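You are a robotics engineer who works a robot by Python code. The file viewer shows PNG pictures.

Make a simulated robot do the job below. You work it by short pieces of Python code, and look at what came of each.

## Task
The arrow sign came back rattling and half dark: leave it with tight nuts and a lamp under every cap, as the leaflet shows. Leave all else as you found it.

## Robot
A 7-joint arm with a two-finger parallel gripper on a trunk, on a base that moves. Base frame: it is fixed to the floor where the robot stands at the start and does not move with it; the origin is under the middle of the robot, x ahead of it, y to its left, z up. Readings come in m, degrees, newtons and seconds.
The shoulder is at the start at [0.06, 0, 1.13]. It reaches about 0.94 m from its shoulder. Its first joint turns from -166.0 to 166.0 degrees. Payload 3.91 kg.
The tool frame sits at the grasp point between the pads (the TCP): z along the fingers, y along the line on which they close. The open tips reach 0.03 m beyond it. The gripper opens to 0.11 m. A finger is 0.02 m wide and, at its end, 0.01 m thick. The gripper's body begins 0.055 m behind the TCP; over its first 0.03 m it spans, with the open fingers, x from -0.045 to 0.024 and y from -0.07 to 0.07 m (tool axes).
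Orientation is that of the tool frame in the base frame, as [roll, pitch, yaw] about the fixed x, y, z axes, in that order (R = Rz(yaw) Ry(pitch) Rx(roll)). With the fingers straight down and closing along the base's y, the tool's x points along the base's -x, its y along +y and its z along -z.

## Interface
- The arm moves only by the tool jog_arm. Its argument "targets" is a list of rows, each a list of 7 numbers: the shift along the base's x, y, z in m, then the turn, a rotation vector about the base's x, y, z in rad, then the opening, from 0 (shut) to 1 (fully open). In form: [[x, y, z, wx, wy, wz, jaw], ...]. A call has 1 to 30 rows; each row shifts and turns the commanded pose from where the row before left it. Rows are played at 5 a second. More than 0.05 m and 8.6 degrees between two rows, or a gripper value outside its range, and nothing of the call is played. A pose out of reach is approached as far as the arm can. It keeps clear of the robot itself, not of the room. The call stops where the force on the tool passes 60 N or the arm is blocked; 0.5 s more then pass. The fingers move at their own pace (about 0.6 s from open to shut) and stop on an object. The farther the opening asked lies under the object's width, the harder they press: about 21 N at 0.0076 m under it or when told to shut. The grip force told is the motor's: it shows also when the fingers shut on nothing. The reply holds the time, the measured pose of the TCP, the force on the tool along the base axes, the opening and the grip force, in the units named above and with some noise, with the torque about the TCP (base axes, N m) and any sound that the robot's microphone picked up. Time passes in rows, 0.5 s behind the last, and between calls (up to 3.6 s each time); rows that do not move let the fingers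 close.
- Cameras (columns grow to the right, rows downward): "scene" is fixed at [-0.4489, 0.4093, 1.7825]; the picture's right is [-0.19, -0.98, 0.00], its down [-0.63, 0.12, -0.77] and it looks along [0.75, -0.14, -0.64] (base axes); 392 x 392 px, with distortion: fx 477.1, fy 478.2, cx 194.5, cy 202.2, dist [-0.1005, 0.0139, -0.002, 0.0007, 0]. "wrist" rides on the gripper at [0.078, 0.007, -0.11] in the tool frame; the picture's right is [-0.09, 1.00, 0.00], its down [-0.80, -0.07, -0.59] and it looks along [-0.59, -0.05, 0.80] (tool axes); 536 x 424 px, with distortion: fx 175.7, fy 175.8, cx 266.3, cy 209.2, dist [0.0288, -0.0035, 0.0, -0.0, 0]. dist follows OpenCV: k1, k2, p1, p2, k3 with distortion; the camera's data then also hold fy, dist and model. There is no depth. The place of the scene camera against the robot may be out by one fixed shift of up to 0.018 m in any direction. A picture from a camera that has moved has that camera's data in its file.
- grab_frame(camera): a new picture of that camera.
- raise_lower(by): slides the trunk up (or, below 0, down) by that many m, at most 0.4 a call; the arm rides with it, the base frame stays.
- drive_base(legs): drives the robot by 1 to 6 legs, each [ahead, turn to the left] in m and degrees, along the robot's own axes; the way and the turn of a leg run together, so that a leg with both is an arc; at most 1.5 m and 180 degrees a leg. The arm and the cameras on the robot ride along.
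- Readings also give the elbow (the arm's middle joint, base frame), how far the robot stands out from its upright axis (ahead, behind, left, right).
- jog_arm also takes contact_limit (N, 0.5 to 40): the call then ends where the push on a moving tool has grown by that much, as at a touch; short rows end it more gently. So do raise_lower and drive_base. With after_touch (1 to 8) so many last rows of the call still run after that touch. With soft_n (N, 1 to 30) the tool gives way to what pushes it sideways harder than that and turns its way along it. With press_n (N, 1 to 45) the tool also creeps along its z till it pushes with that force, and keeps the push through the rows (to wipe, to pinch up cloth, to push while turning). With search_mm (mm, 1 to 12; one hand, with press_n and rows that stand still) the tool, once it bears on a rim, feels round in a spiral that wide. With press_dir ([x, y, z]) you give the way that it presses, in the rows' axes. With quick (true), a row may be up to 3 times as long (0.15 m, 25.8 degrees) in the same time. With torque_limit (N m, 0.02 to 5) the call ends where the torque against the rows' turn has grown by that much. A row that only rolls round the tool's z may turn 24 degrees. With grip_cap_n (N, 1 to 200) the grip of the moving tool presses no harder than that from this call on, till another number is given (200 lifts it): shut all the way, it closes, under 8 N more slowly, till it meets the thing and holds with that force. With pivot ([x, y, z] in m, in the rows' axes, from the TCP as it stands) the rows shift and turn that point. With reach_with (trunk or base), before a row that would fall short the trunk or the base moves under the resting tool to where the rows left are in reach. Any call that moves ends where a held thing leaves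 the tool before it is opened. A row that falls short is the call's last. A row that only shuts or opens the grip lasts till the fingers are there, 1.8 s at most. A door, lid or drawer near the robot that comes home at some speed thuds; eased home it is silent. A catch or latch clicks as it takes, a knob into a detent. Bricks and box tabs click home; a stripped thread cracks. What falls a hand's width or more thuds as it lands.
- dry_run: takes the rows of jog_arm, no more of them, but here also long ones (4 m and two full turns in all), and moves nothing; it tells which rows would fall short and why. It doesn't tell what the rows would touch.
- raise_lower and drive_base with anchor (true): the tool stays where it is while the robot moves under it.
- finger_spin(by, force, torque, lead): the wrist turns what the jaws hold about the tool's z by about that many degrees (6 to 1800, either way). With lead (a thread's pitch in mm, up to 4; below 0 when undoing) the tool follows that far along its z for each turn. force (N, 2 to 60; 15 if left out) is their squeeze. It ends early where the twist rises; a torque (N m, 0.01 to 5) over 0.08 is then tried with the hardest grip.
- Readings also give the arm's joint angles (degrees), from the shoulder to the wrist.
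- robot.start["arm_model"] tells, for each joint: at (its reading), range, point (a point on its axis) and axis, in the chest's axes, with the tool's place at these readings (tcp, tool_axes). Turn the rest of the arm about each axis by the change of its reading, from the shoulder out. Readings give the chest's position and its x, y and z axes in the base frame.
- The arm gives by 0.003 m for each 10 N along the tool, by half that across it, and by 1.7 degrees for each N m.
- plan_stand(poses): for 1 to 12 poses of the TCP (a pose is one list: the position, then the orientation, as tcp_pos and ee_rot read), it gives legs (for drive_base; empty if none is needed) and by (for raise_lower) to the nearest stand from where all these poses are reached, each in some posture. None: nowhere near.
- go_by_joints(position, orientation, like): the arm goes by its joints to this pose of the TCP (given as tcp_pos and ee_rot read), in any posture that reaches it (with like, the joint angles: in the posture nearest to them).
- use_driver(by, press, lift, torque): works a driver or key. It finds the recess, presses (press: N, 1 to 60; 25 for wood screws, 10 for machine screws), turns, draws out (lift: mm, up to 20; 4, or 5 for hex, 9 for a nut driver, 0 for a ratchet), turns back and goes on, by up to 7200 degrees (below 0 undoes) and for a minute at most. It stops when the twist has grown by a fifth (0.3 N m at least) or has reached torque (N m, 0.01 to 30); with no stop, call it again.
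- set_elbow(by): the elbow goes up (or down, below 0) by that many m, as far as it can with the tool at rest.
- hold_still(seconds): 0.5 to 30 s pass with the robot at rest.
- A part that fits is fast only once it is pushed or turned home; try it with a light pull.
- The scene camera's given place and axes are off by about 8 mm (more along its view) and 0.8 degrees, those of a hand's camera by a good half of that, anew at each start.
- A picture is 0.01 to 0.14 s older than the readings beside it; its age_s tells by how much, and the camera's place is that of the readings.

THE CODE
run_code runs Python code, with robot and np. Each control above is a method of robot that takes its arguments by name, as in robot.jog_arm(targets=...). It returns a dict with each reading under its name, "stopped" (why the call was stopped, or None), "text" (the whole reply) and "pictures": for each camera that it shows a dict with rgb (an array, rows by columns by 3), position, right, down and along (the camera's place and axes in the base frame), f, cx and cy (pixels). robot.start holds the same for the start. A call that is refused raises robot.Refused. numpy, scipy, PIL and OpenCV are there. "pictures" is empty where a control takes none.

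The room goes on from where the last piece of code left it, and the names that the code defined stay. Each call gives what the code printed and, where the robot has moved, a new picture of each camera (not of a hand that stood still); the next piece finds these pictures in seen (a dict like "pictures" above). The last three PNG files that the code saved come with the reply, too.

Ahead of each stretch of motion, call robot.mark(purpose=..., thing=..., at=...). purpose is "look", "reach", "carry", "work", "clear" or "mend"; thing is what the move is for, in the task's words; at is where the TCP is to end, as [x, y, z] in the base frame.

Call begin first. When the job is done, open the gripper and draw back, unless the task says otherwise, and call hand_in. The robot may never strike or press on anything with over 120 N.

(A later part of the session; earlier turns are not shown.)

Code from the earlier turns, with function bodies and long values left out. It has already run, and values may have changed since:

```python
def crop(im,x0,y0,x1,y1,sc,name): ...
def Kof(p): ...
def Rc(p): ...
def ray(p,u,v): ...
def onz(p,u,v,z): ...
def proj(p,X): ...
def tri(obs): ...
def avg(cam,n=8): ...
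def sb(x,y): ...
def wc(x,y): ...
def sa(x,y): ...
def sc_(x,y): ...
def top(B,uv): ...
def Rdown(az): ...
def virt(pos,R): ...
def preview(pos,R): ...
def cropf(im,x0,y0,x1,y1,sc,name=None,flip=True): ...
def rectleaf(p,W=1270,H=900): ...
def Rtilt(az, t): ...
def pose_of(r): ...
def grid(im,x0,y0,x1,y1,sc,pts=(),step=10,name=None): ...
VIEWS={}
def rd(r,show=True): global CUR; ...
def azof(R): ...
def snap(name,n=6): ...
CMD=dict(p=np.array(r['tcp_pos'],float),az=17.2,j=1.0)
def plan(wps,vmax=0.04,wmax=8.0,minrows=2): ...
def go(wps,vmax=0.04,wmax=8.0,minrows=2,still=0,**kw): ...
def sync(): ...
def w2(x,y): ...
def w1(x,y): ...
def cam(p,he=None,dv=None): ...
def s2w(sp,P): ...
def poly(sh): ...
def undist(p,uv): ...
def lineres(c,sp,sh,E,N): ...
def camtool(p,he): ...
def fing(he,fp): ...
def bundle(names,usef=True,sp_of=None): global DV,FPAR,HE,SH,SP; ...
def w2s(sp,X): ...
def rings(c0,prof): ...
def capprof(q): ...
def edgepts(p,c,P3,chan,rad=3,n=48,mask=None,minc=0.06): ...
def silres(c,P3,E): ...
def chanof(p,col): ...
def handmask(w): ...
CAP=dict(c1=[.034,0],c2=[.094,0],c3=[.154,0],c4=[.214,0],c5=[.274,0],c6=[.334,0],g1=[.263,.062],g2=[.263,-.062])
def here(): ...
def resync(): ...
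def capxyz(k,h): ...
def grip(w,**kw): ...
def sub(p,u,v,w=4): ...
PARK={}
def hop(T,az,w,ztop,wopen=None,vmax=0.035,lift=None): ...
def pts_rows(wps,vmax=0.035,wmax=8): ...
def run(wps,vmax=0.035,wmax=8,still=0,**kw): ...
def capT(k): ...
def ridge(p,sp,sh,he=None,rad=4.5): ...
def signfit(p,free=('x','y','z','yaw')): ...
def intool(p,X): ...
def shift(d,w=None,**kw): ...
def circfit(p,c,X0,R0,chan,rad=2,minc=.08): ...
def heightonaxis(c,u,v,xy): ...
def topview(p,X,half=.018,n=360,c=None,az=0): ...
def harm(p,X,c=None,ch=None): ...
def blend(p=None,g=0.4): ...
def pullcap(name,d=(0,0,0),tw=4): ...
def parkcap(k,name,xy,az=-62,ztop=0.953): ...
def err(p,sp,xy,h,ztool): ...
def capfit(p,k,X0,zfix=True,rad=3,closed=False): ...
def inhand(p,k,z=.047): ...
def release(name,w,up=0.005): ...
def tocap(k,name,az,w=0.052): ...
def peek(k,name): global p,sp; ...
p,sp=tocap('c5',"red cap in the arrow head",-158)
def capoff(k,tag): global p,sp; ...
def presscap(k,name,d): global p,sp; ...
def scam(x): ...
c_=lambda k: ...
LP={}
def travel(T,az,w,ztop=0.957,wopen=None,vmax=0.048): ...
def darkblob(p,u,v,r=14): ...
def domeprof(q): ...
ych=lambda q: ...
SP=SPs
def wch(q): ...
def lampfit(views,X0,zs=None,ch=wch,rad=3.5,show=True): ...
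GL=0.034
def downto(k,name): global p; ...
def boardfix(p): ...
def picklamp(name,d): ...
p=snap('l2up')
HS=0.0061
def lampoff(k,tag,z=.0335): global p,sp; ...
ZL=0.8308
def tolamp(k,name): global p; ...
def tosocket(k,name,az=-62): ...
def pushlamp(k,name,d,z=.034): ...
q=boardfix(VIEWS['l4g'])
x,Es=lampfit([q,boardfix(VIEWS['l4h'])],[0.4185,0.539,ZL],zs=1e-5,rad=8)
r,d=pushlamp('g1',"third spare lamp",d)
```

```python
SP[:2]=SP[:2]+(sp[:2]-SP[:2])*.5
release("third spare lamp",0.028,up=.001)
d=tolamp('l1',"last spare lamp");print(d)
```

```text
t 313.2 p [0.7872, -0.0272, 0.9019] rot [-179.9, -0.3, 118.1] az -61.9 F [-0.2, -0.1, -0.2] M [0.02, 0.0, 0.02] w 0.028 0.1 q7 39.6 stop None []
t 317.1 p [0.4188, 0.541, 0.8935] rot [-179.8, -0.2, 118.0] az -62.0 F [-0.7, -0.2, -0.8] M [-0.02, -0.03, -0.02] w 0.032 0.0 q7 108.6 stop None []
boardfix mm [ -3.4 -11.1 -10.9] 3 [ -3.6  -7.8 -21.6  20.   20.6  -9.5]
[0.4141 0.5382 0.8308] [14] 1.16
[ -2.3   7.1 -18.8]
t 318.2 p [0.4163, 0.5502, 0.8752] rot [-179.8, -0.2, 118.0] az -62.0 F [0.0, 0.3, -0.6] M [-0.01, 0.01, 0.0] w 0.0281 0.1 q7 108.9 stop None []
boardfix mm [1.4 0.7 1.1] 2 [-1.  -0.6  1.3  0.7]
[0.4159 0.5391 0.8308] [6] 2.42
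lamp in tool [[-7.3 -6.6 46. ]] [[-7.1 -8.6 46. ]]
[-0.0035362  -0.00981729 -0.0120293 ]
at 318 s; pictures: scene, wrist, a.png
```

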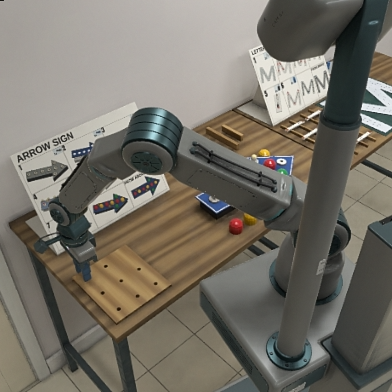

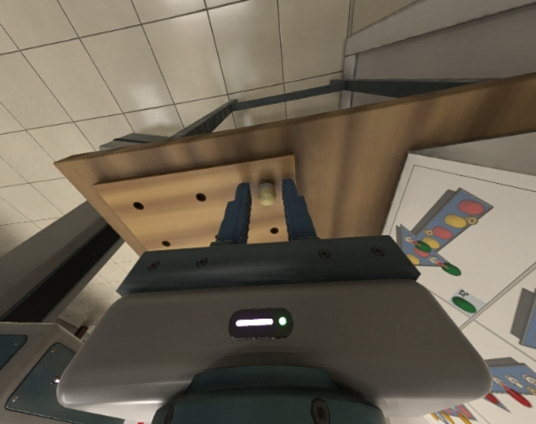

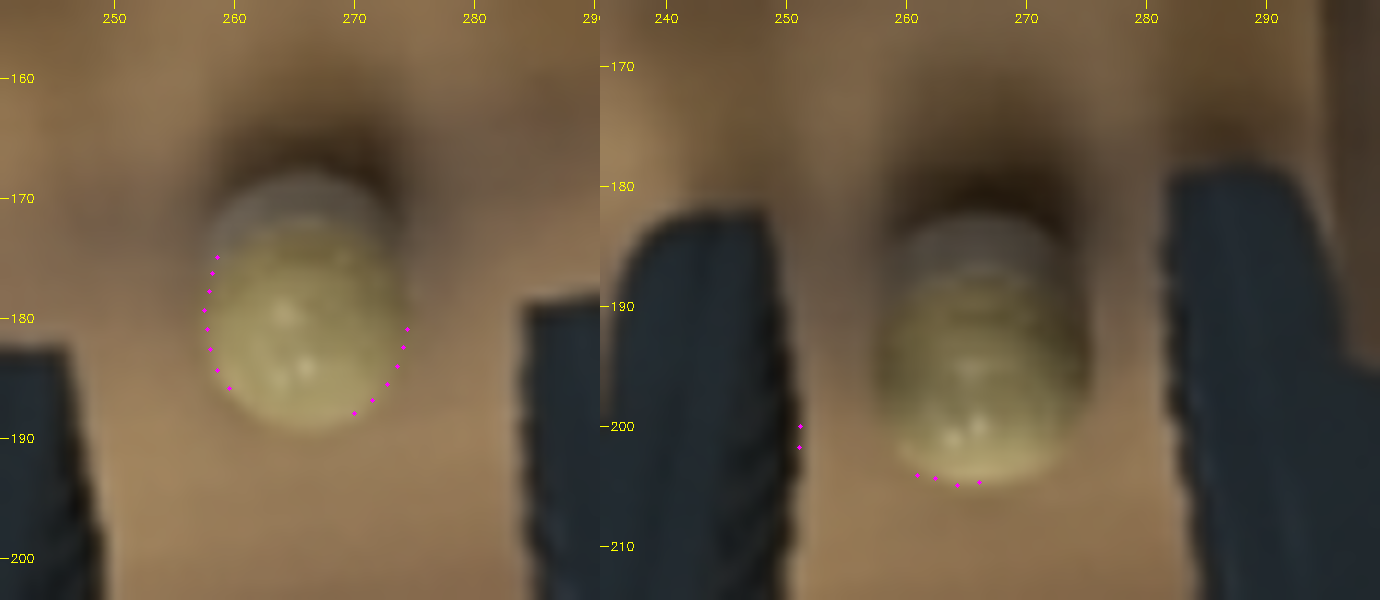

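```python
x,Es=lampfit([p],[0.4209,0.5414,ZL],zs=1e-5);print(intool(p,x))
x2,_=lampfit([VIEWS['l1h']],[0.4209,0.5414,ZL],zs=1e-5)
LP['l1']=x;d=x+[0,0,GL]-p['t'];print(d)
grid(p['rgb'],235,165,300,215,12,Es[0][:,:2],name='a.png')
```

```text
[0.4213 0.5422 0.8308] [15] 0.15
[[-7.  -0.3 46. ]]
[0.4196 0.5423 0.8308] [29] 0.84
[ 0.00281156 -0.0062341  -0.0120293 ]
at 318 s; pictures: a.png
```

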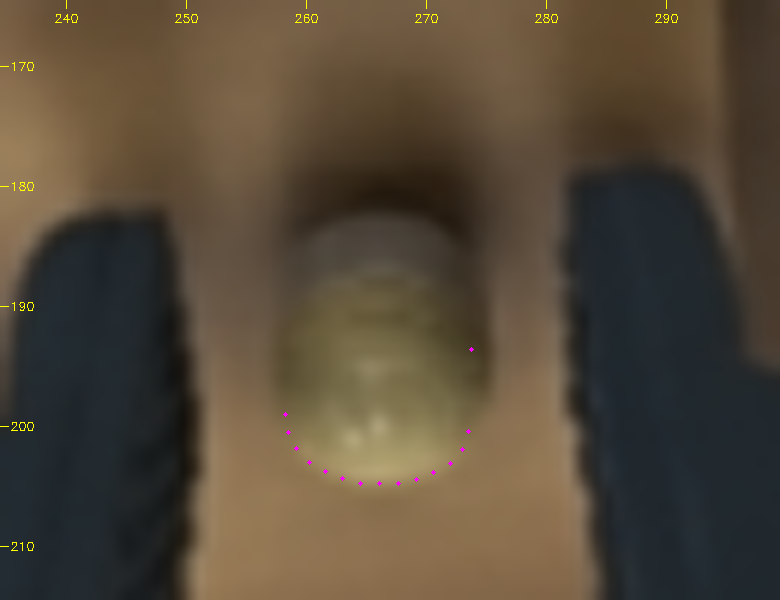

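```python
robot.mark(purpose="reach",thing="last spare lamp",at=(CMD['p']+d).tolist())
p0=CMD['p'].copy();run([(p0+d*[.8,.8,.6],None,None),(p0+d,None,None)])
p=boardfix(snap('l1g2'));x,Es=lampfit([p],LP['l1'],zs=1e-5);print('lamp in tool',intool(p,x),intool(p,LP['l1']));blend(VIEWS['l1g2'])
d=(x+LP['l1'])/2+[0,0,GL]-p['t'];print(d)
grid(p['rgb'],235,165,300,215,12,Es[0][:,:2],name='a.png')
```

```text
t 319.0 p [0.4205, 0.5424, 0.8635] rot [-179.8, -0.3, 118.1] az -61.9 F [0.8, -0.1, -0.1] M [0.02, -0.02, -0.03] w 0.0281 0.1 q7 107.8 stop None []
boardfix mm [ 0.5 -0.1  1.1] 2 [-0.6 -0.9  0.7  1. ]
[0.4219 0.5426 0.8308] [15] 0.37
lamp in tool [[-0.2 -1.1 35. ]] [[-0.3 -1.8 35. ]]
[-0.00130997 -0.00087187 -0.00099658]
at 319 s; pictures: scene, wrist, a.png
```

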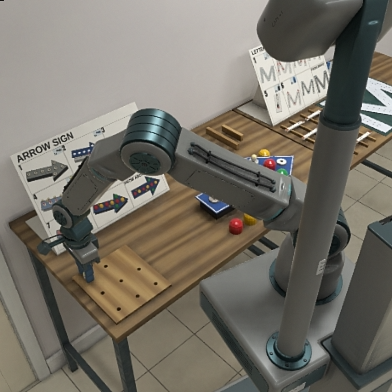

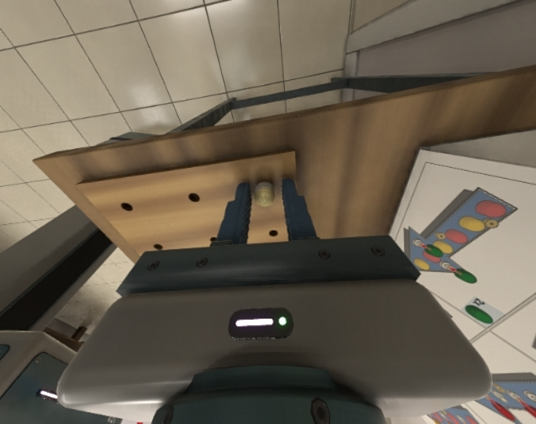

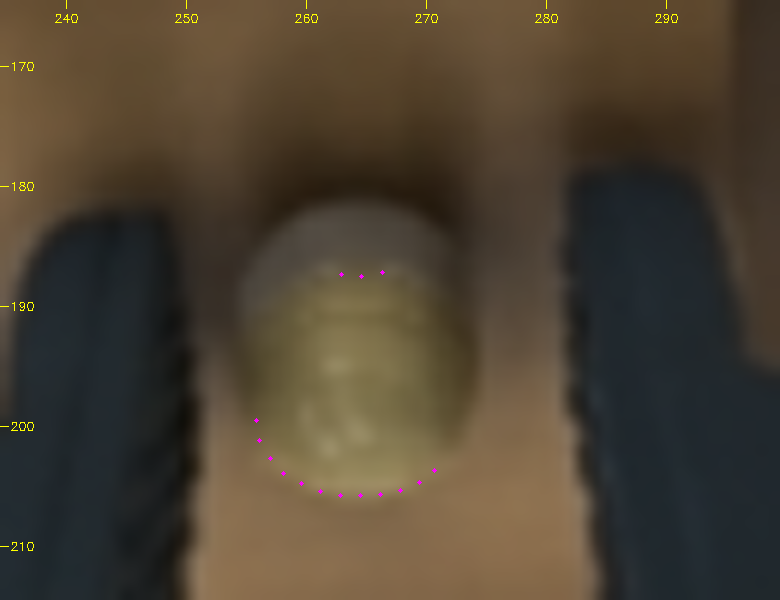

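```python
r=picklamp("last spare lamp",d*.75)
if not r['stopped'] and r['grip_width']>.015:
    T=s2w(SP,[*CAP['c6'],HS+.034+.017])[0];p0=CMD['p'].copy();dd=T[:2]-p0[:2];u=dd/np.linalg.norm(dd)
    robot.mark(purpose="carry",thing="last spare lamp",at=(T-[0,0,.017]).tolist())
    run([([*p0[:2],.915],None,None),([*(p0[:2]+dd*.3),.962],None,None),([*(T[:2]-u*.022),.962],None,None),([*(T[:2]-u*.003),.95],None,None),(T+[0,0,.012],None,None),(T,None,None)],vmax=.048)
    d=lampoff('c6','L',z=.034);print((d*1e3).round(1))
```

```text
t 321.2 p [0.4199, 0.5417, 0.8763] rot [-179.8, -0.2, 118.0] az -62.0 F [-0.3, 0.6, 1.0] M [0.03, -0.03, 0.01] w 0.0172 20.9 q7 108.2 stop None []
t 325.6 p [0.7642, -0.1163, 0.919] rot [-179.8, -0.2, 118.1] az -61.9 F [0.2, -1.5, 0.8] M [0.0, -0.01, 0.03] w 0.0172 21.0 q7 30.4 stop None []
sign seen off by mm [ 0.6  0.2 -0.1] deg -0.07 n 85 [ 2 14 24 30 14  1  0]
lamp in hand [ 0.6 -0.4 34. ] 32 socket in tool [[-0.7  0.5 51.4]]
[  1.3  -0.7 -17.4]
at 326 s; pictures: scene, wrist, a.png
```

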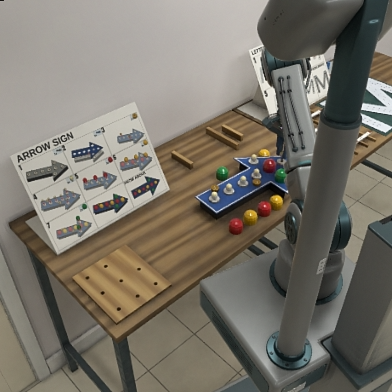

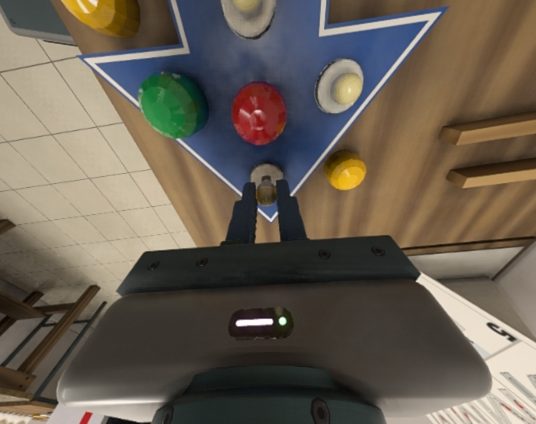

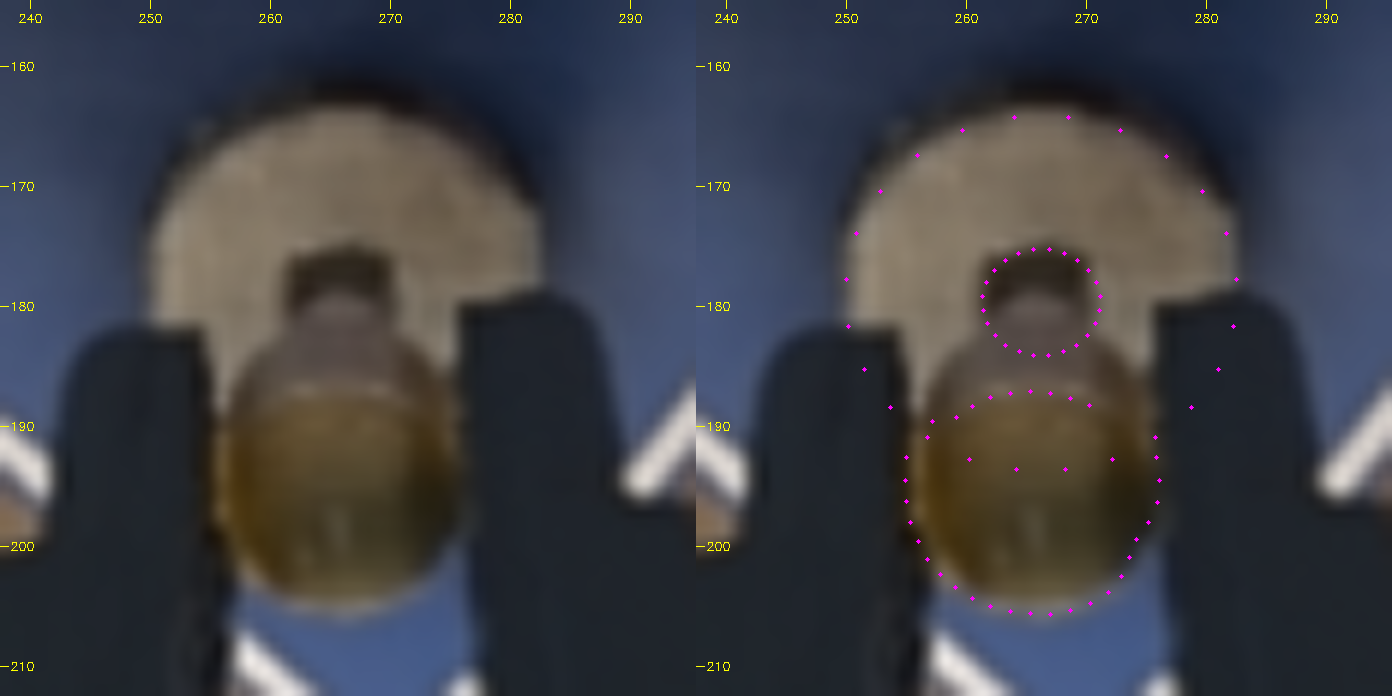

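```python
r,d=pushlamp('c6',"last spare lamp",d*[.8,.8,1])
```

```text
t 328.7 p [0.7654, -0.1159, 0.9036] rot [179.9, -0.2, 118.1] az -61.9 F [-0.1, 0.7, 0.7] M [0.03, 0.01, -0.02] w 0.0172 21.6 q7 29.9 stop stopped in row 11: the force on the tool changed by as much as was asked; the commanded pose now lies on the row's line, as far along as the tool got ['heard: snap', "stopped in row 11: the force on the tool changed by as much as was asked; the commanded pose now lies on the row's line, as far along as the tool got"]
sign seen off by mm [ 0.9 -0.3 -0.3] deg -0.02 n 76 [ 1 14 23 27 11  0  0]
lamp in hand [ 0.5  0.  34. ] 32 socket in tool [[-0.1  0.  34.6]]
[ 0.3 -0.5 -0.6]
at 329 s; pictures: scene, wrist, a.png
```

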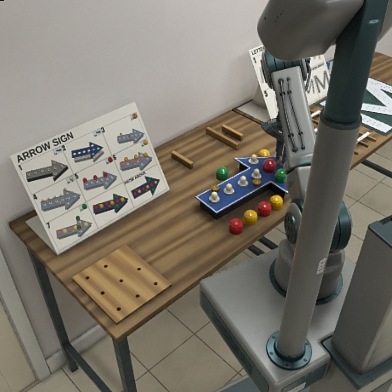

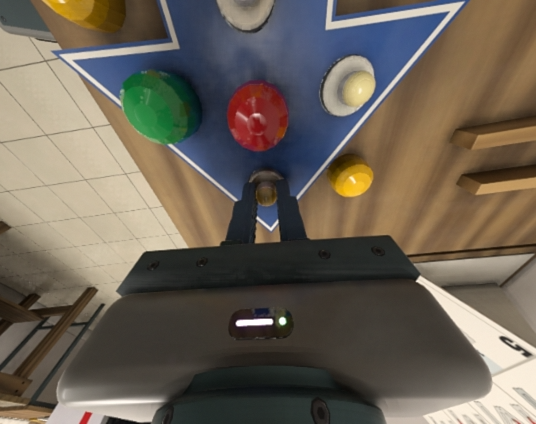

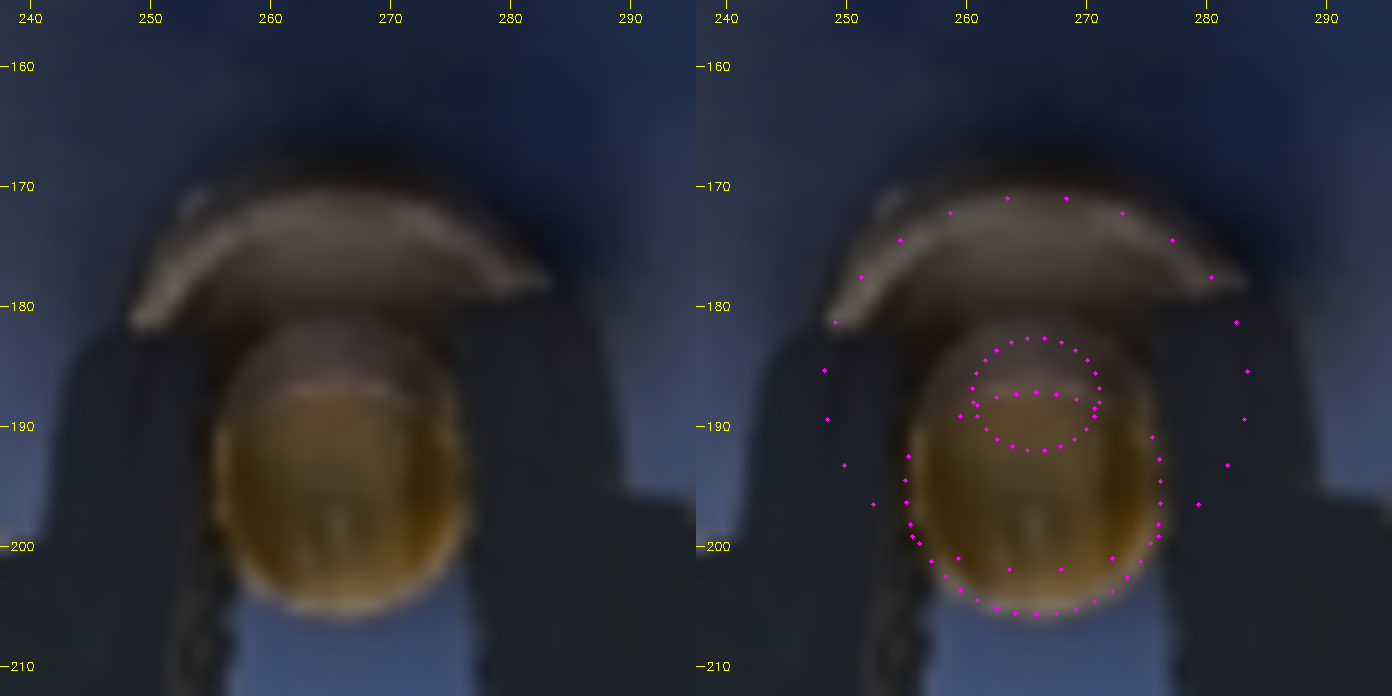

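```python
SP[:2]=SP[:2]+(sp[:2]-SP[:2])*.5
ZT=0.8205
def topark(k,name,az=-62,ztop=0.945):
    global p
    T=PARK[k].copy();T[2]=ZT+.047
    robot.mark(purpose="reach",thing=name,at=T.tolist())
    wp=hop(T,az,0.054,ztop);wp.insert(-1,(T+[0,0,.008],None,None));run(wp,vmax=.042)
    p=snap(k+'re');blend(p);x,E=capfit(p,k,[*T[:2],ZT],rad=4);print('cap in tool',intool(p,x),len(E))
    grid(p['rgb'],215,145,320,230,7,E[:,:2],name='a.png');return x+[0,0,.047]-p['t']
def pickcap(k,name,d,az=None):
    T=capxyz(k,.047+.012);az=CMD['az'] if az is None else az
    robot.mark(purpose="carry",thing=name,at=(T-[0,0,.012]).tolist())
    j=.03/.11
    r=rd(robot.jog_arm(targets=[[*map(float,d*.8),0,0,0,.046/.11],[0,0,0,0,0,0,j]]));CMD['j']=j;CMD['p']=CMD['p']+d*.8
    if not .038<r['grip_width']<.043: return None
    p0=CMD['p'].copy();dd=T[:2]-p0[:2];u=dd/np.linalg.norm(dd)
    run([([*p0[:2],.925],None,None),([*(p0[:2]+u*.018),.958],None,None),([*(T[:2]-u*.015),.962],az,None),([*T[:2],.955],None,None),([*T[:2],.945],None,None),(T,None,None)],vmax=.036)
    return capoff(k,'low')
release("last spare lamp",0.028,up=.0)
d=topark('c3',"third cap, red");print(d)
```

```text
t 329.4 p [0.7643, -0.1168, 0.9022] rot [179.9, -0.2, 118.1] az -61.9 F [0.4, -0.7, 0.2] M [0.01, -0.02, 0.04] w 0.0278 0.2 q7 29.8 stop None ['mean force: [0.06, 0.43, 0.11]']
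t 332.0 p [0.5838, -0.0017, 0.8665] rot [-179.8, -0.2, 118.1] az -61.9 F [-0.1, -1.3, -0.1] M [-0.02, -0.01, -0.01] w 0.0542 0.1 q7 27.8 stop None []
cap in tool [[ 1.2 -1.  48.4]] 39
[-0.0015484   0.00066455 -0.00137337]
at 332 s; pictures: scene, wrist, a.png
```

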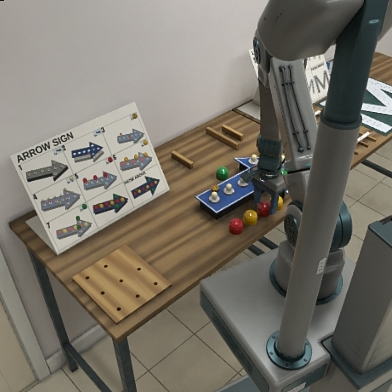

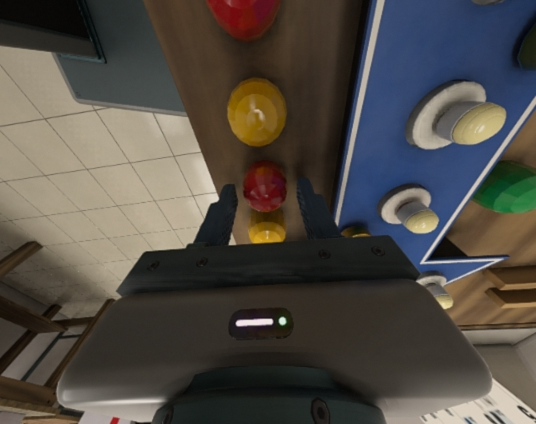

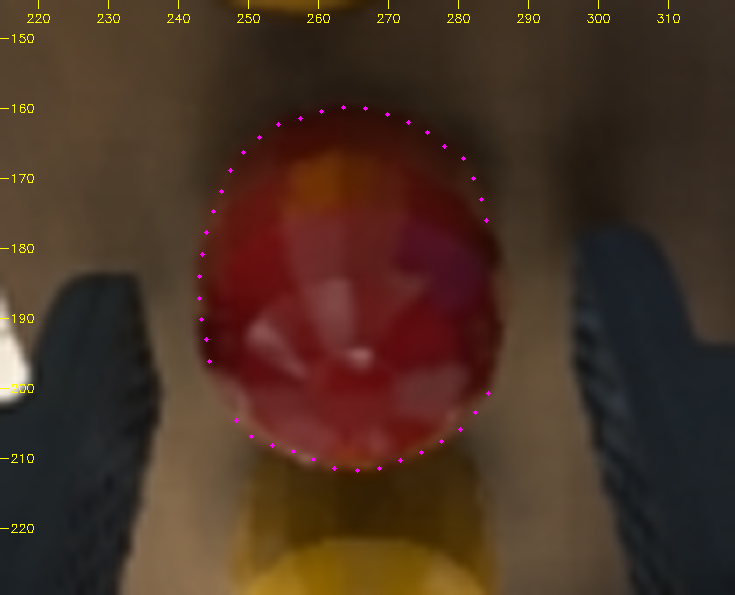

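```python
def docap(k,name,d,az=None):
    d=pickcap(k,name,d,az)
    if d is None: print('grip odd');return None
    if np.hypot(*d[:2])>.003:
        shift([d[0]*.8,d[1]*.8,-.002]);d=capoff(k,'low2')
    r=presscap(k,name,d) if np.hypot(*d[:2])<.003 else None
    grid(p['rgb'],200,110,335,235,7,name='a.png');return r
r=docap('c3',"third cap, red",d)
```

```text
t 332.7 p [0.5825, 0.0002, 0.8664] rot [-179.9, -0.2, 118.1] az -61.9 F [0.0, 0.3, 0.2] M [0.0, -0.04, 0.01] w 0.0399 20.6 q7 27.8 stop None []
t 335.2 p [0.6795, 0.0413, 0.9224] rot [-180.0, -0.2, 118.1] az -61.9 F [-0.4, 0.5, 0.0] M [-0.02, 0.03, 0.01] w 0.0399 20.2 q7 41.6 stop None []
sign seen off by mm [-1.1  0.3 -0.3] deg -0.03 n 59 [27  0  0  2  3 27  0]
cap in hand mm [ 1.9 -0.2 47. ] 45
to seat mm [  0.8  -0.6 -13.2]
t 337.9 p [0.6812, 0.0422, 0.9093] rot [-179.9, -0.3, 118.1] az -61.9 F [-4.2, -1.6, 0.5] M [-0.06, 0.08, -0.03] w 0.0399 20.4 q7 41.0 stop stopped in row 11: the force on the tool changed by as much as was asked; the commanded pose now lies on the row's line, as far along as the tool got ['heard: snap', "stopped in row 11: the force on the tool changed by as much as was asked; the commanded pose now lies on the row's line, as far along as the tool got"]
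sign seen off by mm [ 1.8  0.8 -0.3] deg -0.05 n 51 [26  0  0  0  0 25  0]
plate in tool [[-1.2  0.1 47.1]]
cap in hand mm [ 1.7 -0.3 47. ] 45
at 338 s; pictures: scene, wrist, a.png
```

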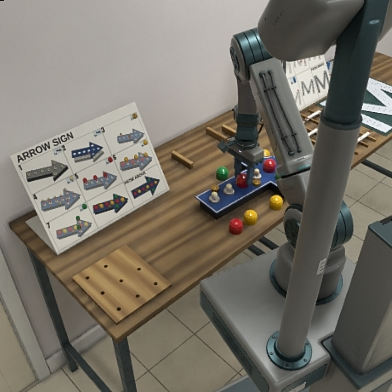

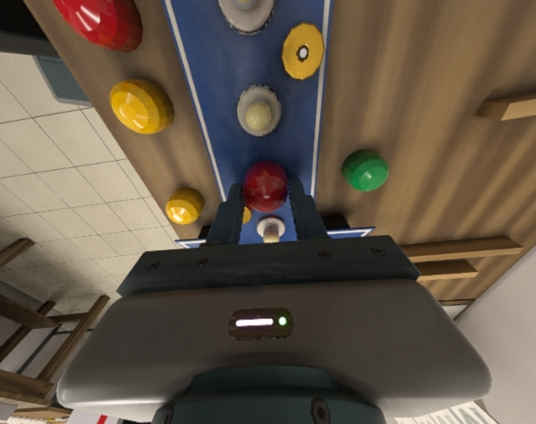

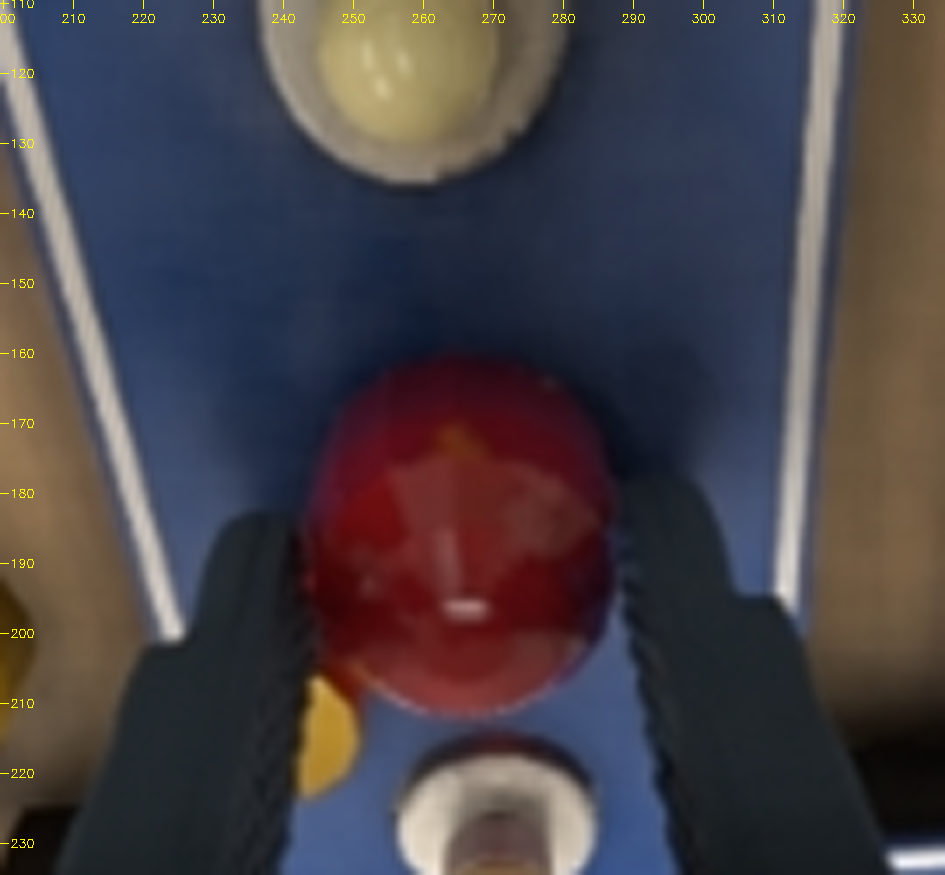

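```python
release("third cap, red",0.052,up=0.0005)
d=topark('c1',"red cap at the tail");print(d)
```

```text
t 338.7 p [0.6809, 0.0437, 0.9083] rot [-179.9, -0.3, 118.1] az -61.9 F [-0.5, 1.2, 0.1] M [-0.01, 0.01, 0.01] w 0.0518 0.0 q7 41.2 stop None []
t 341.3 p [0.5259, 0.1088, 0.8674] rot [-179.9, 0.0, 118.2] az -61.8 F [0.3, -0.1, 0.2] M [0.01, -0.02, -0.02] w 0.0535 0.1 q7 41.3 stop None []
cap in tool [[-2.2 -1.3 47.5]] 44
[-0.00020123 -0.00260268 -0.0004661 ]
at 341 s; pictures: scene, wrist, a.png
```

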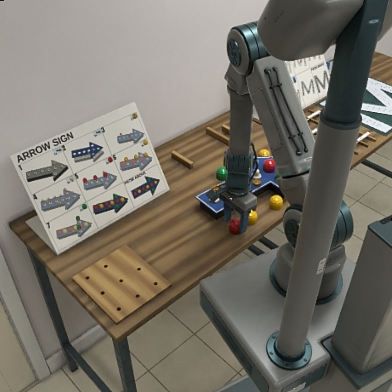

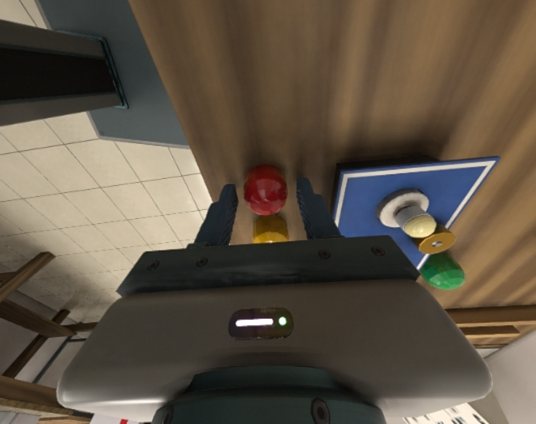

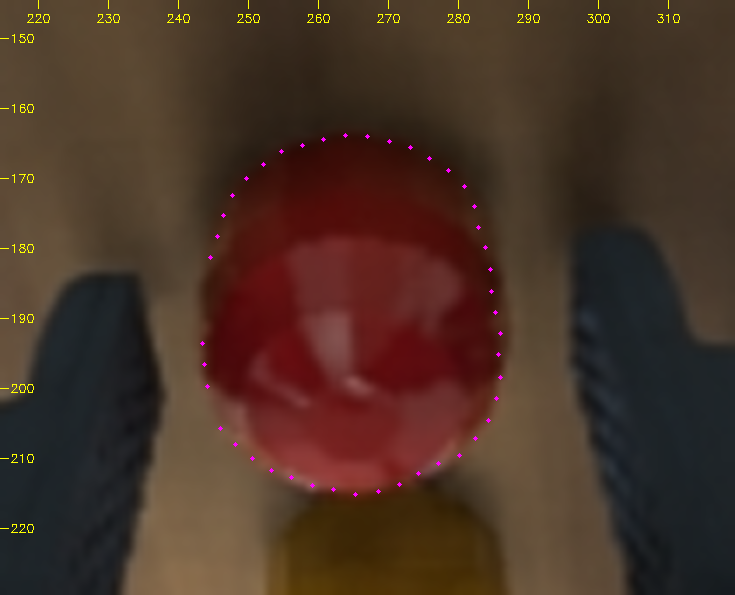

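```python
r=docap('c1',"red cap at the tail",d)
```

```text
t 342.0 p [0.5247, 0.1056, 0.8674] rot [-179.9, 0.0, 118.2] az -61.8 F [0.4, 0.2, 0.4] M [0.01, 0.05, -0.04] w 0.0412 21.4 q7 41.0 stop None []
t 344.5 p [0.6239, 0.1483, 0.9214] rot [-179.9, 0.0, 118.2] az -61.8 F [0.4, 0.2, -0.7] M [0.02, 0.0, -0.03] w 0.0412 20.5 q7 53.1 stop None []
sign seen off by mm [-0.9  0.4  1.2] deg 0.17 n 34 [ 7  0  0  0  0  9 18]
cap in hand mm [-0.8  0.1 47. ] 41
to seat mm [ -1.4   1.  -11.6]
t 347.0 p [0.6224, 0.1501, 0.908] rot [179.9, -0.1, 118.3] az -61.7 F [-0.1, 2.7, 13.0] M [0.07, 0.0, 0.08] w 0.0408 20.6 q7 52.0 stop None ['heard: snap']
sign seen off by mm [-1.2  0.2  0.4] deg 0.12 n 32 [ 7  0  0  0  0  7 18]
plate in tool [[-1.3  0.2 46.1]]
cap in hand mm [-1.4 -0.2 47. ] 45
at 347 s; pictures: scene, wrist, a.png
```

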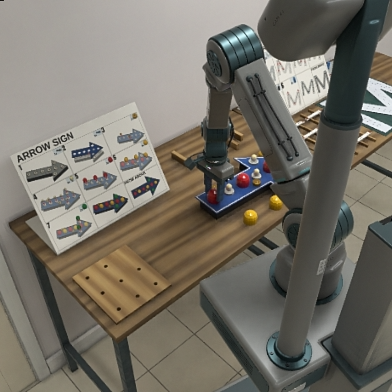

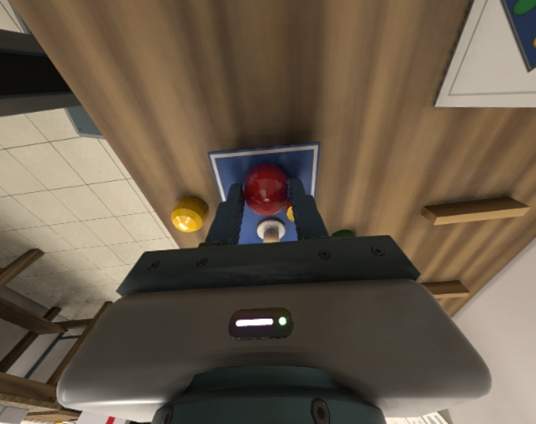

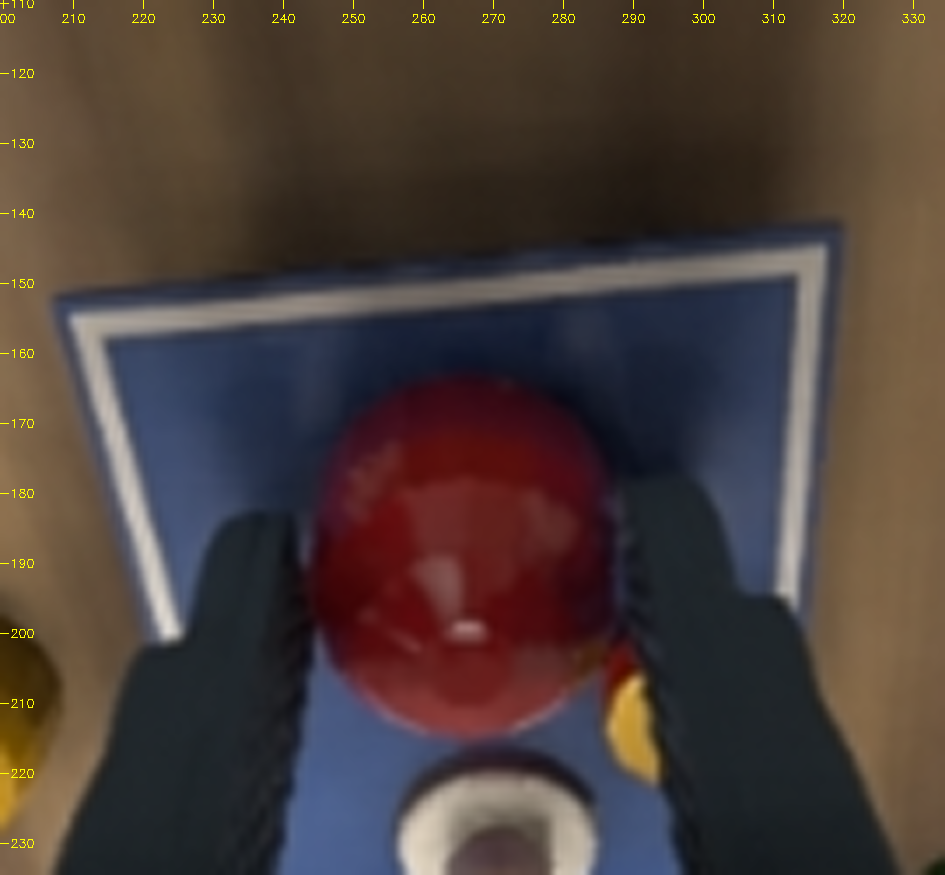

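```python
SP[:2]=SP[:2]+(sp[:2]-SP[:2])*.4
release("red cap at the tail",0.052,up=0.004)
d=topark('c2',"yellow cap next to the tail");print(d)
if np.linalg.norm(d)<.005: r=docap('c2',"yellow cap next to the tail",d)
```

```text
t 347.8 p [0.6223, 0.1485, 0.9084] rot [179.9, -0.1, 118.3] az -61.7 F [-0.8, -0.6, -0.5] M [-0.04, 0.02, -0.02] w 0.052 0.0 q7 51.9 stop None []
t 349.9 p [0.5536, 0.0558, 0.8663] rot [-179.9, -0.3, 118.4] az -61.6 F [0.1, 0.6, 1.1] M [-0.03, -0.01, 0.0] w 0.0538 0.0 q7 32.8 stop None []
cap in tool [[-3.5 -0.6 46.4]] 43
[ 0.00095564 -0.0032638   0.00060546]
t 350.5 p [0.5555, 0.0533, 0.8651] rot [-179.9, -0.3, 118.4] az -61.6 F [-0.2, -0.4, 0.4] M [0.04, -0.01, 0.04] w 0.0409 21.3 q7 32.6 stop None []
t 353.0 p [0.6508, 0.0955, 0.9244] rot [-179.9, -0.3, 118.4] az -61.6 F [0.2, -0.6, -0.5] M [0.0, 0.01, -0.03] w 0.0409 21.3 q7 46.2 stop None []
sign seen off by mm [-0.3  0.6  0.2] deg -0.04 n 56 [19  0  0  0  0 19 18]
cap in hand mm [-2.6 -0.1 47. ] 47
to seat mm [ -0.5   2.5 -14. ]
t 355.5 p [0.6512, 0.0978, 0.9046] rot [180.0, -0.2, 118.4] az -61.6 F [-2.3, 0.2, 14.3] M [-0.01, 0.04, 0.0] w 0.0412 21.7 q7 45.4 stop None ['heard: snap']
sign seen off by mm [ 1.4 -0.1 -0.3] deg 0.04 n 53 [19  0  0  0  0 16 18]
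plate in tool [[-1.8  0.1 42.9]]
cap in hand mm [-4.  -0.7 47. ] 43
at 355 s; pictures: scene, wrist, a.png
```

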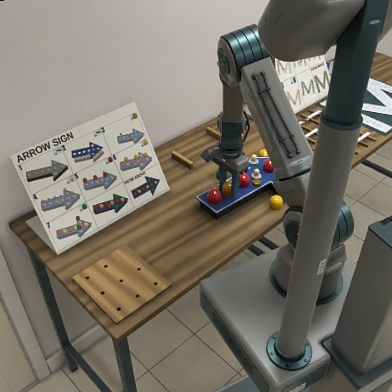

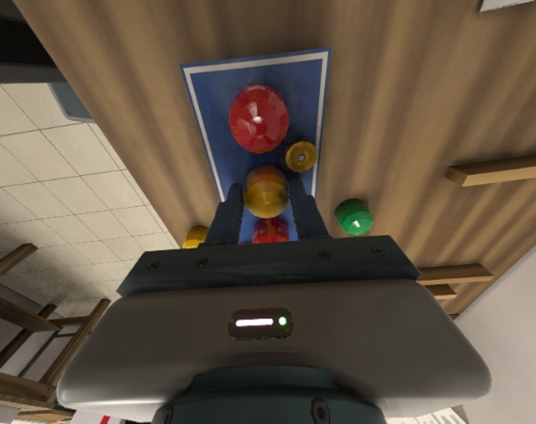

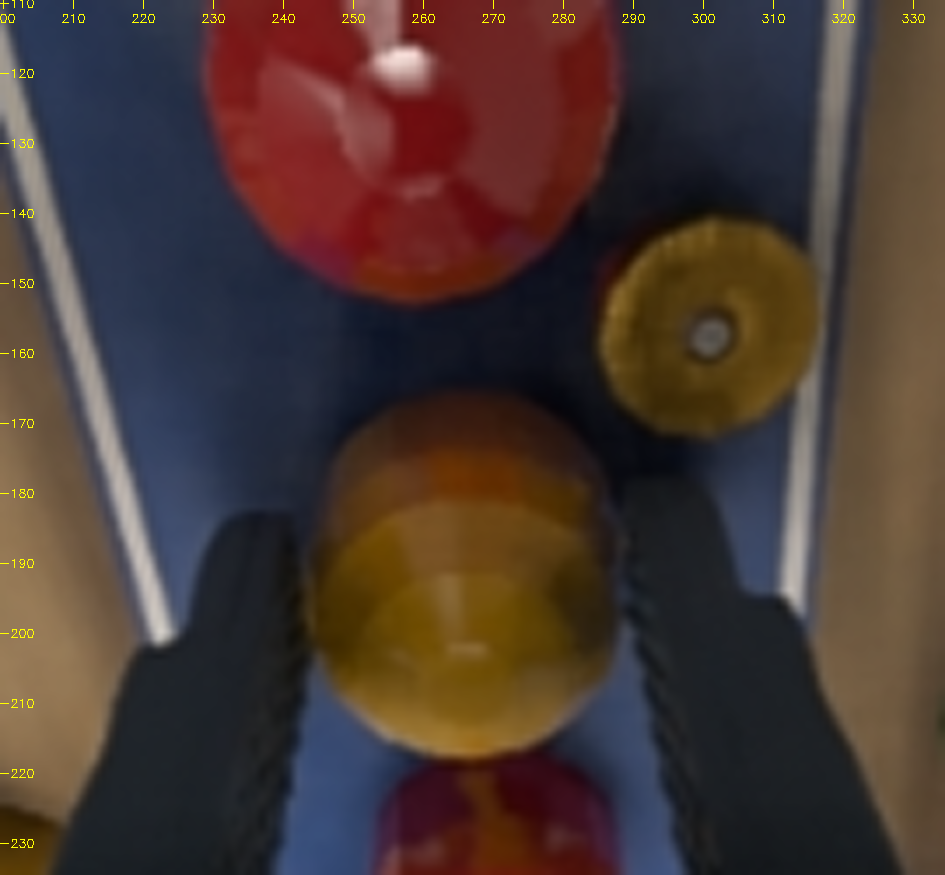

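```python
SP[:2]=SP[:2]+(sp[:2]-SP[:2])*.4
release("yellow cap next to the tail",0.052,up=0.004)
d=topark('c4',"fourth cap, yellow");print(d)
if np.linalg.norm(d)<.005: r=docap('c4',"fourth cap, yellow",d)
```

```text
t 356.4 p [0.6517, 0.0976, 0.904] rot [-180.0, -0.1, 118.6] az -61.4 F [0.3, 0.0, -0.4] M [0.0, -0.04, 0.04] w 0.0521 0.2 q7 45.3 stop None []
t 358.6 p [0.6041, -0.0468, 0.8653] rot [-180.0, -0.3, 118.2] az -61.8 F [0.3, 0.0, -0.8] M [0.01, 0.01, 0.03] w 0.0538 0.1 q7 22.6 stop None []
cap in tool [[ 1.6  0.9 46.2]] 47
[-0.00016995  0.0019066   0.00081556]
t 359.3 p [0.6044, -0.0455, 0.8667] rot [-180.0, -0.3, 118.2] az -61.8 F [0.4, -0.6, 0.1] M [-0.01, 0.04, -0.01] w 0.0405 21.2 q7 22.8 stop None []
t 361.8 p [0.7068, -0.012, 0.925] rot [-180.0, -0.3, 118.2] az -61.8 F [0.5, 0.1, 0.3] M [-0.02, 0.02, 0.03] w 0.0405 21.5 q7 36.4 stop None []
sign seen off by mm [-0.8  1.3  0.1] deg 0.04 n 91 [24 12  7 10 12 26  0]
cap in hand mm [ 1.8 -0.  47. ] 48
to seat mm [  2.5  -0.7 -14.2]
t 364.4 p [0.7087, -0.0121, 0.9066] rot [-179.6, -0.3, 117.8] az -62.2 F [-7.2, -0.5, 14.5] M [-0.01, 0.21, -0.14] w 0.0406 21.3 q7 36.2 stop None ['heard: snap']
sign seen off by mm [-1.   0.4  0.8] deg -0.04 n 87 [23 11  7 10 12 24  0]
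plate in tool [[ 2.3 -0.6 43.6]]
cap in hand mm [ 1.1 -0.1 47. ] 47
at 364 s; pictures: scene, wrist, a.png
```

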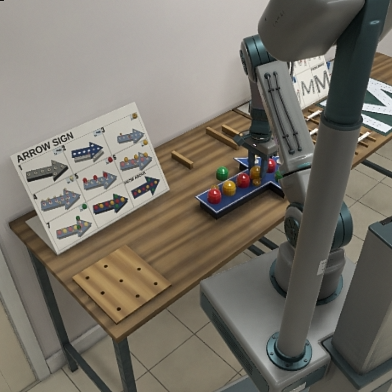

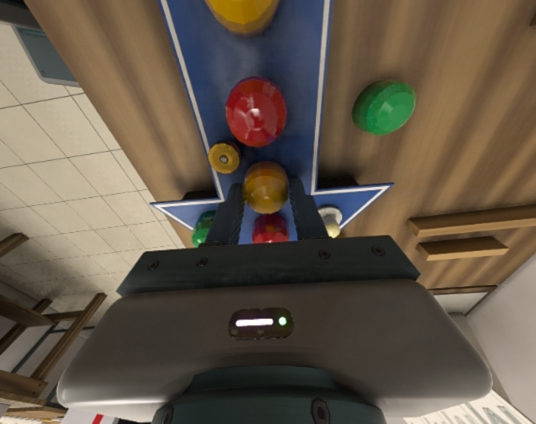

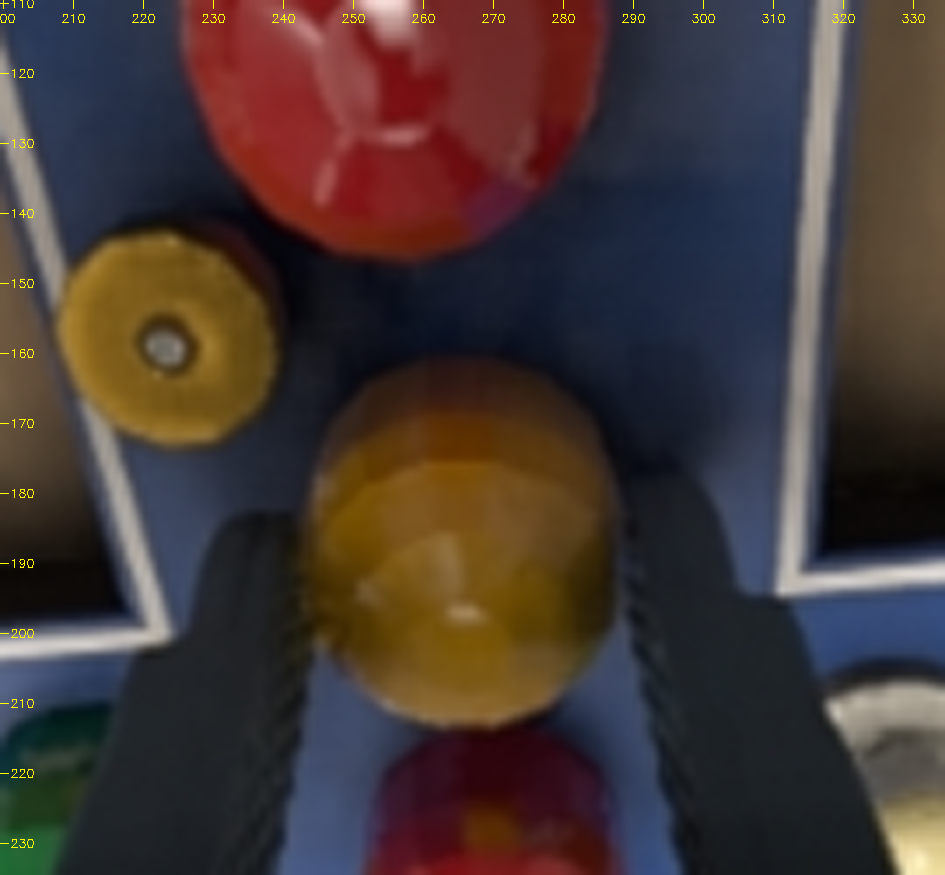

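```python
SP[:2]=SP[:2]+(sp[:2]-SP[:2])*.4
release("fourth cap, yellow",0.052,up=0.003)
d=topark('c6',"yellow cap at the tip",az=-25);print(d)
if np.linalg.norm(d)<.005: r=docap('c6',"yellow cap at the tip",d)
```

```text
t 365.1 p [0.7115, -0.0117, 0.9032] rot [-180.0, -0.1, 118.2] az -61.8 F [1.0, -0.1, 1.3] M [-0.01, 0.02, 0.01] w 0.0518 0.1 q7 35.9 stop None []
t 367.6 p [0.8504, -0.0882, 0.8671] rot [-179.8, 0.0, 155.3] az -24.7 F [0.0, -0.6, 0.0] M [-0.03, -0.01, 0.03] w 0.0542 0.1 q7 6.3 stop None []
cap in tool [[-0.1  2.7 47.3]] 45
[ 0.00114771  0.00221157 -0.0003311 ]
t 368.4 p [0.8526, -0.0857, 0.8672] rot [-179.8, 0.0, 155.3] az -24.7 F [-0.2, 0.0, -1.0] M [0.0, -0.01, 0.01] w 0.0409 20.9 q7 6.5 stop None []
t 370.6 p [0.7657, -0.117, 0.9214] rot [-179.8, 0.1, 155.2] az -24.8 F [0.1, 0.6, -0.1] M [0.0, -0.03, -0.01] w 0.0409 21.3 q7 -1.1 stop None []
sign seen off by mm [ 0.8 -1.2 -0.2] deg 0.05 n 71 [ 0  0 25 21 14 11  0]
cap in hand mm [ 1.2  0.1 47. ] 44
to seat mm [  1.5   0.7 -12.7]
t 373.3 p [0.7662, -0.1166, 0.9074] rot [-179.8, 0.1, 155.3] az -24.7 F [-2.9, 0.3, 13.2] M [0.06, 0.09, 0.04] w 0.0412 20.6 q7 -1.1 stop None ['heard: snap']
sign seen off by mm [ 0.6  0.4 -0.7] deg -0.02 n 71 [ 0  0 23 24 14 10  0]
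plate in tool [[ 0.9 -0.5 45.3]]
cap in hand mm [ 0.6 -0.4 47. ] 46
at 373 s; pictures: scene, wrist, a.png
```

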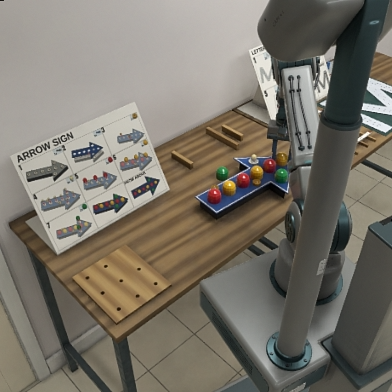

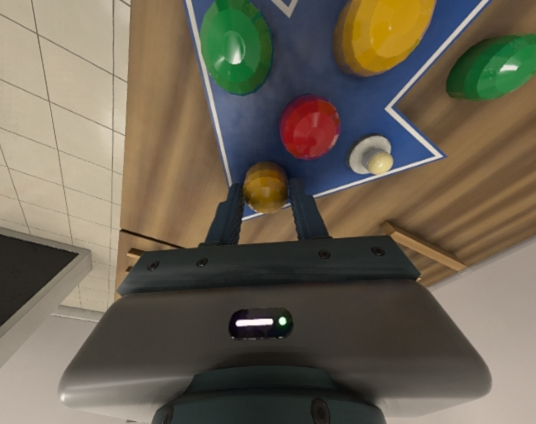

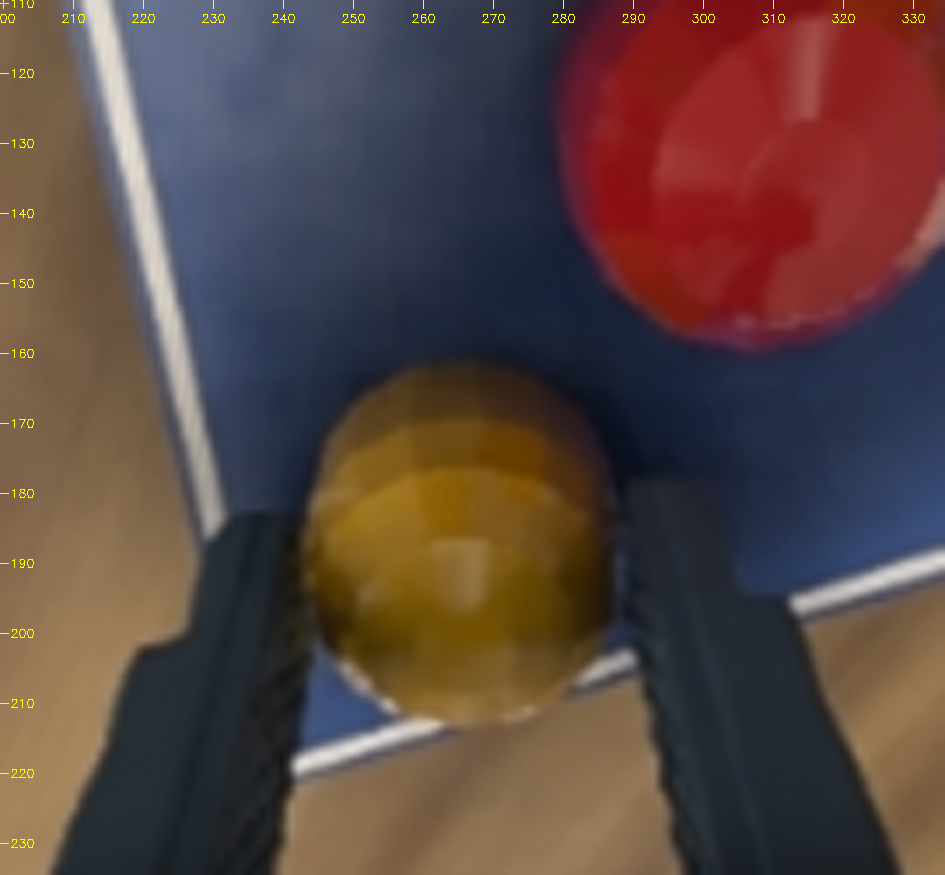

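```python
SP[:2]=SP[:2]+(sp[:2]-SP[:2])*.4
release("yellow cap at the tip",0.052,up=0.004)
d=topark('g1',"far green cap",az=-20);print(d)
if np.linalg.norm(d)<.005: r=docap('g1',"far green cap",d)
```

```text
t 373.7 p [0.7674, -0.1165, 0.9053] rot [-179.8, 0.0, 155.3] az -24.7 F [-0.2, 1.0, 0.6] M [0.01, 0.02, 0.0] w 0.052 0.1 q7 -1.1 stop None []
t 376.1 p [0.7847, 0.084, 0.864] rot [-179.7, -0.3, 160.2] az -19.8 F [0.3, 0.3, 0.0] M [-0.03, 0.01, 0.01] w 0.0543 0.0 q7 14.1 stop None []
cap in tool [[-2.  -2.3 46.3]] 17
[ 0.00090606 -0.00310715  0.00067365]
t 376.8 p [0.7845, 0.0818, 0.8654] rot [-179.7, -0.3, 160.2] az -19.8 F [0.6, 0.0, -0.1] M [0.0, -0.02, -0.03] w 0.0409 21.4 q7 13.9 stop None []
t 379.3 p [0.787, -0.0275, 0.9212] rot [-179.7, -0.3, 160.2] az -19.8 F [-0.1, 0.8, 0.2] M [-0.03, -0.02, 0.0] w 0.0409 20.6 q7 3.5 stop None []
sign seen off by mm [-0.4 -0.1  0.9] deg 0.06 n 73 [ 4  7 21  8 14 19  0]
cap in hand mm [ 0.   0.1 47. ] 20
to seat mm [  0.    2.4 -11.3]
t 381.7 p [0.7866, -0.023, 0.9078] rot [-179.8, 0.1, 160.3] az -19.7 F [-1.4, -0.4, 8.3] M [0.12, -0.04, 0.01] w 0.0409 20.8 q7 3.5 stop None []
sign seen off by mm [0.5 0.1 0.9] deg -0.01 n 64 [ 4  7 19  2 13 19  0]
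plate in tool [[-1.3 -1.  45.9]]
cap in hand mm [-0.4 -0.7 47. ] 33
at 382 s; pictures: scene, wrist, a.png
```

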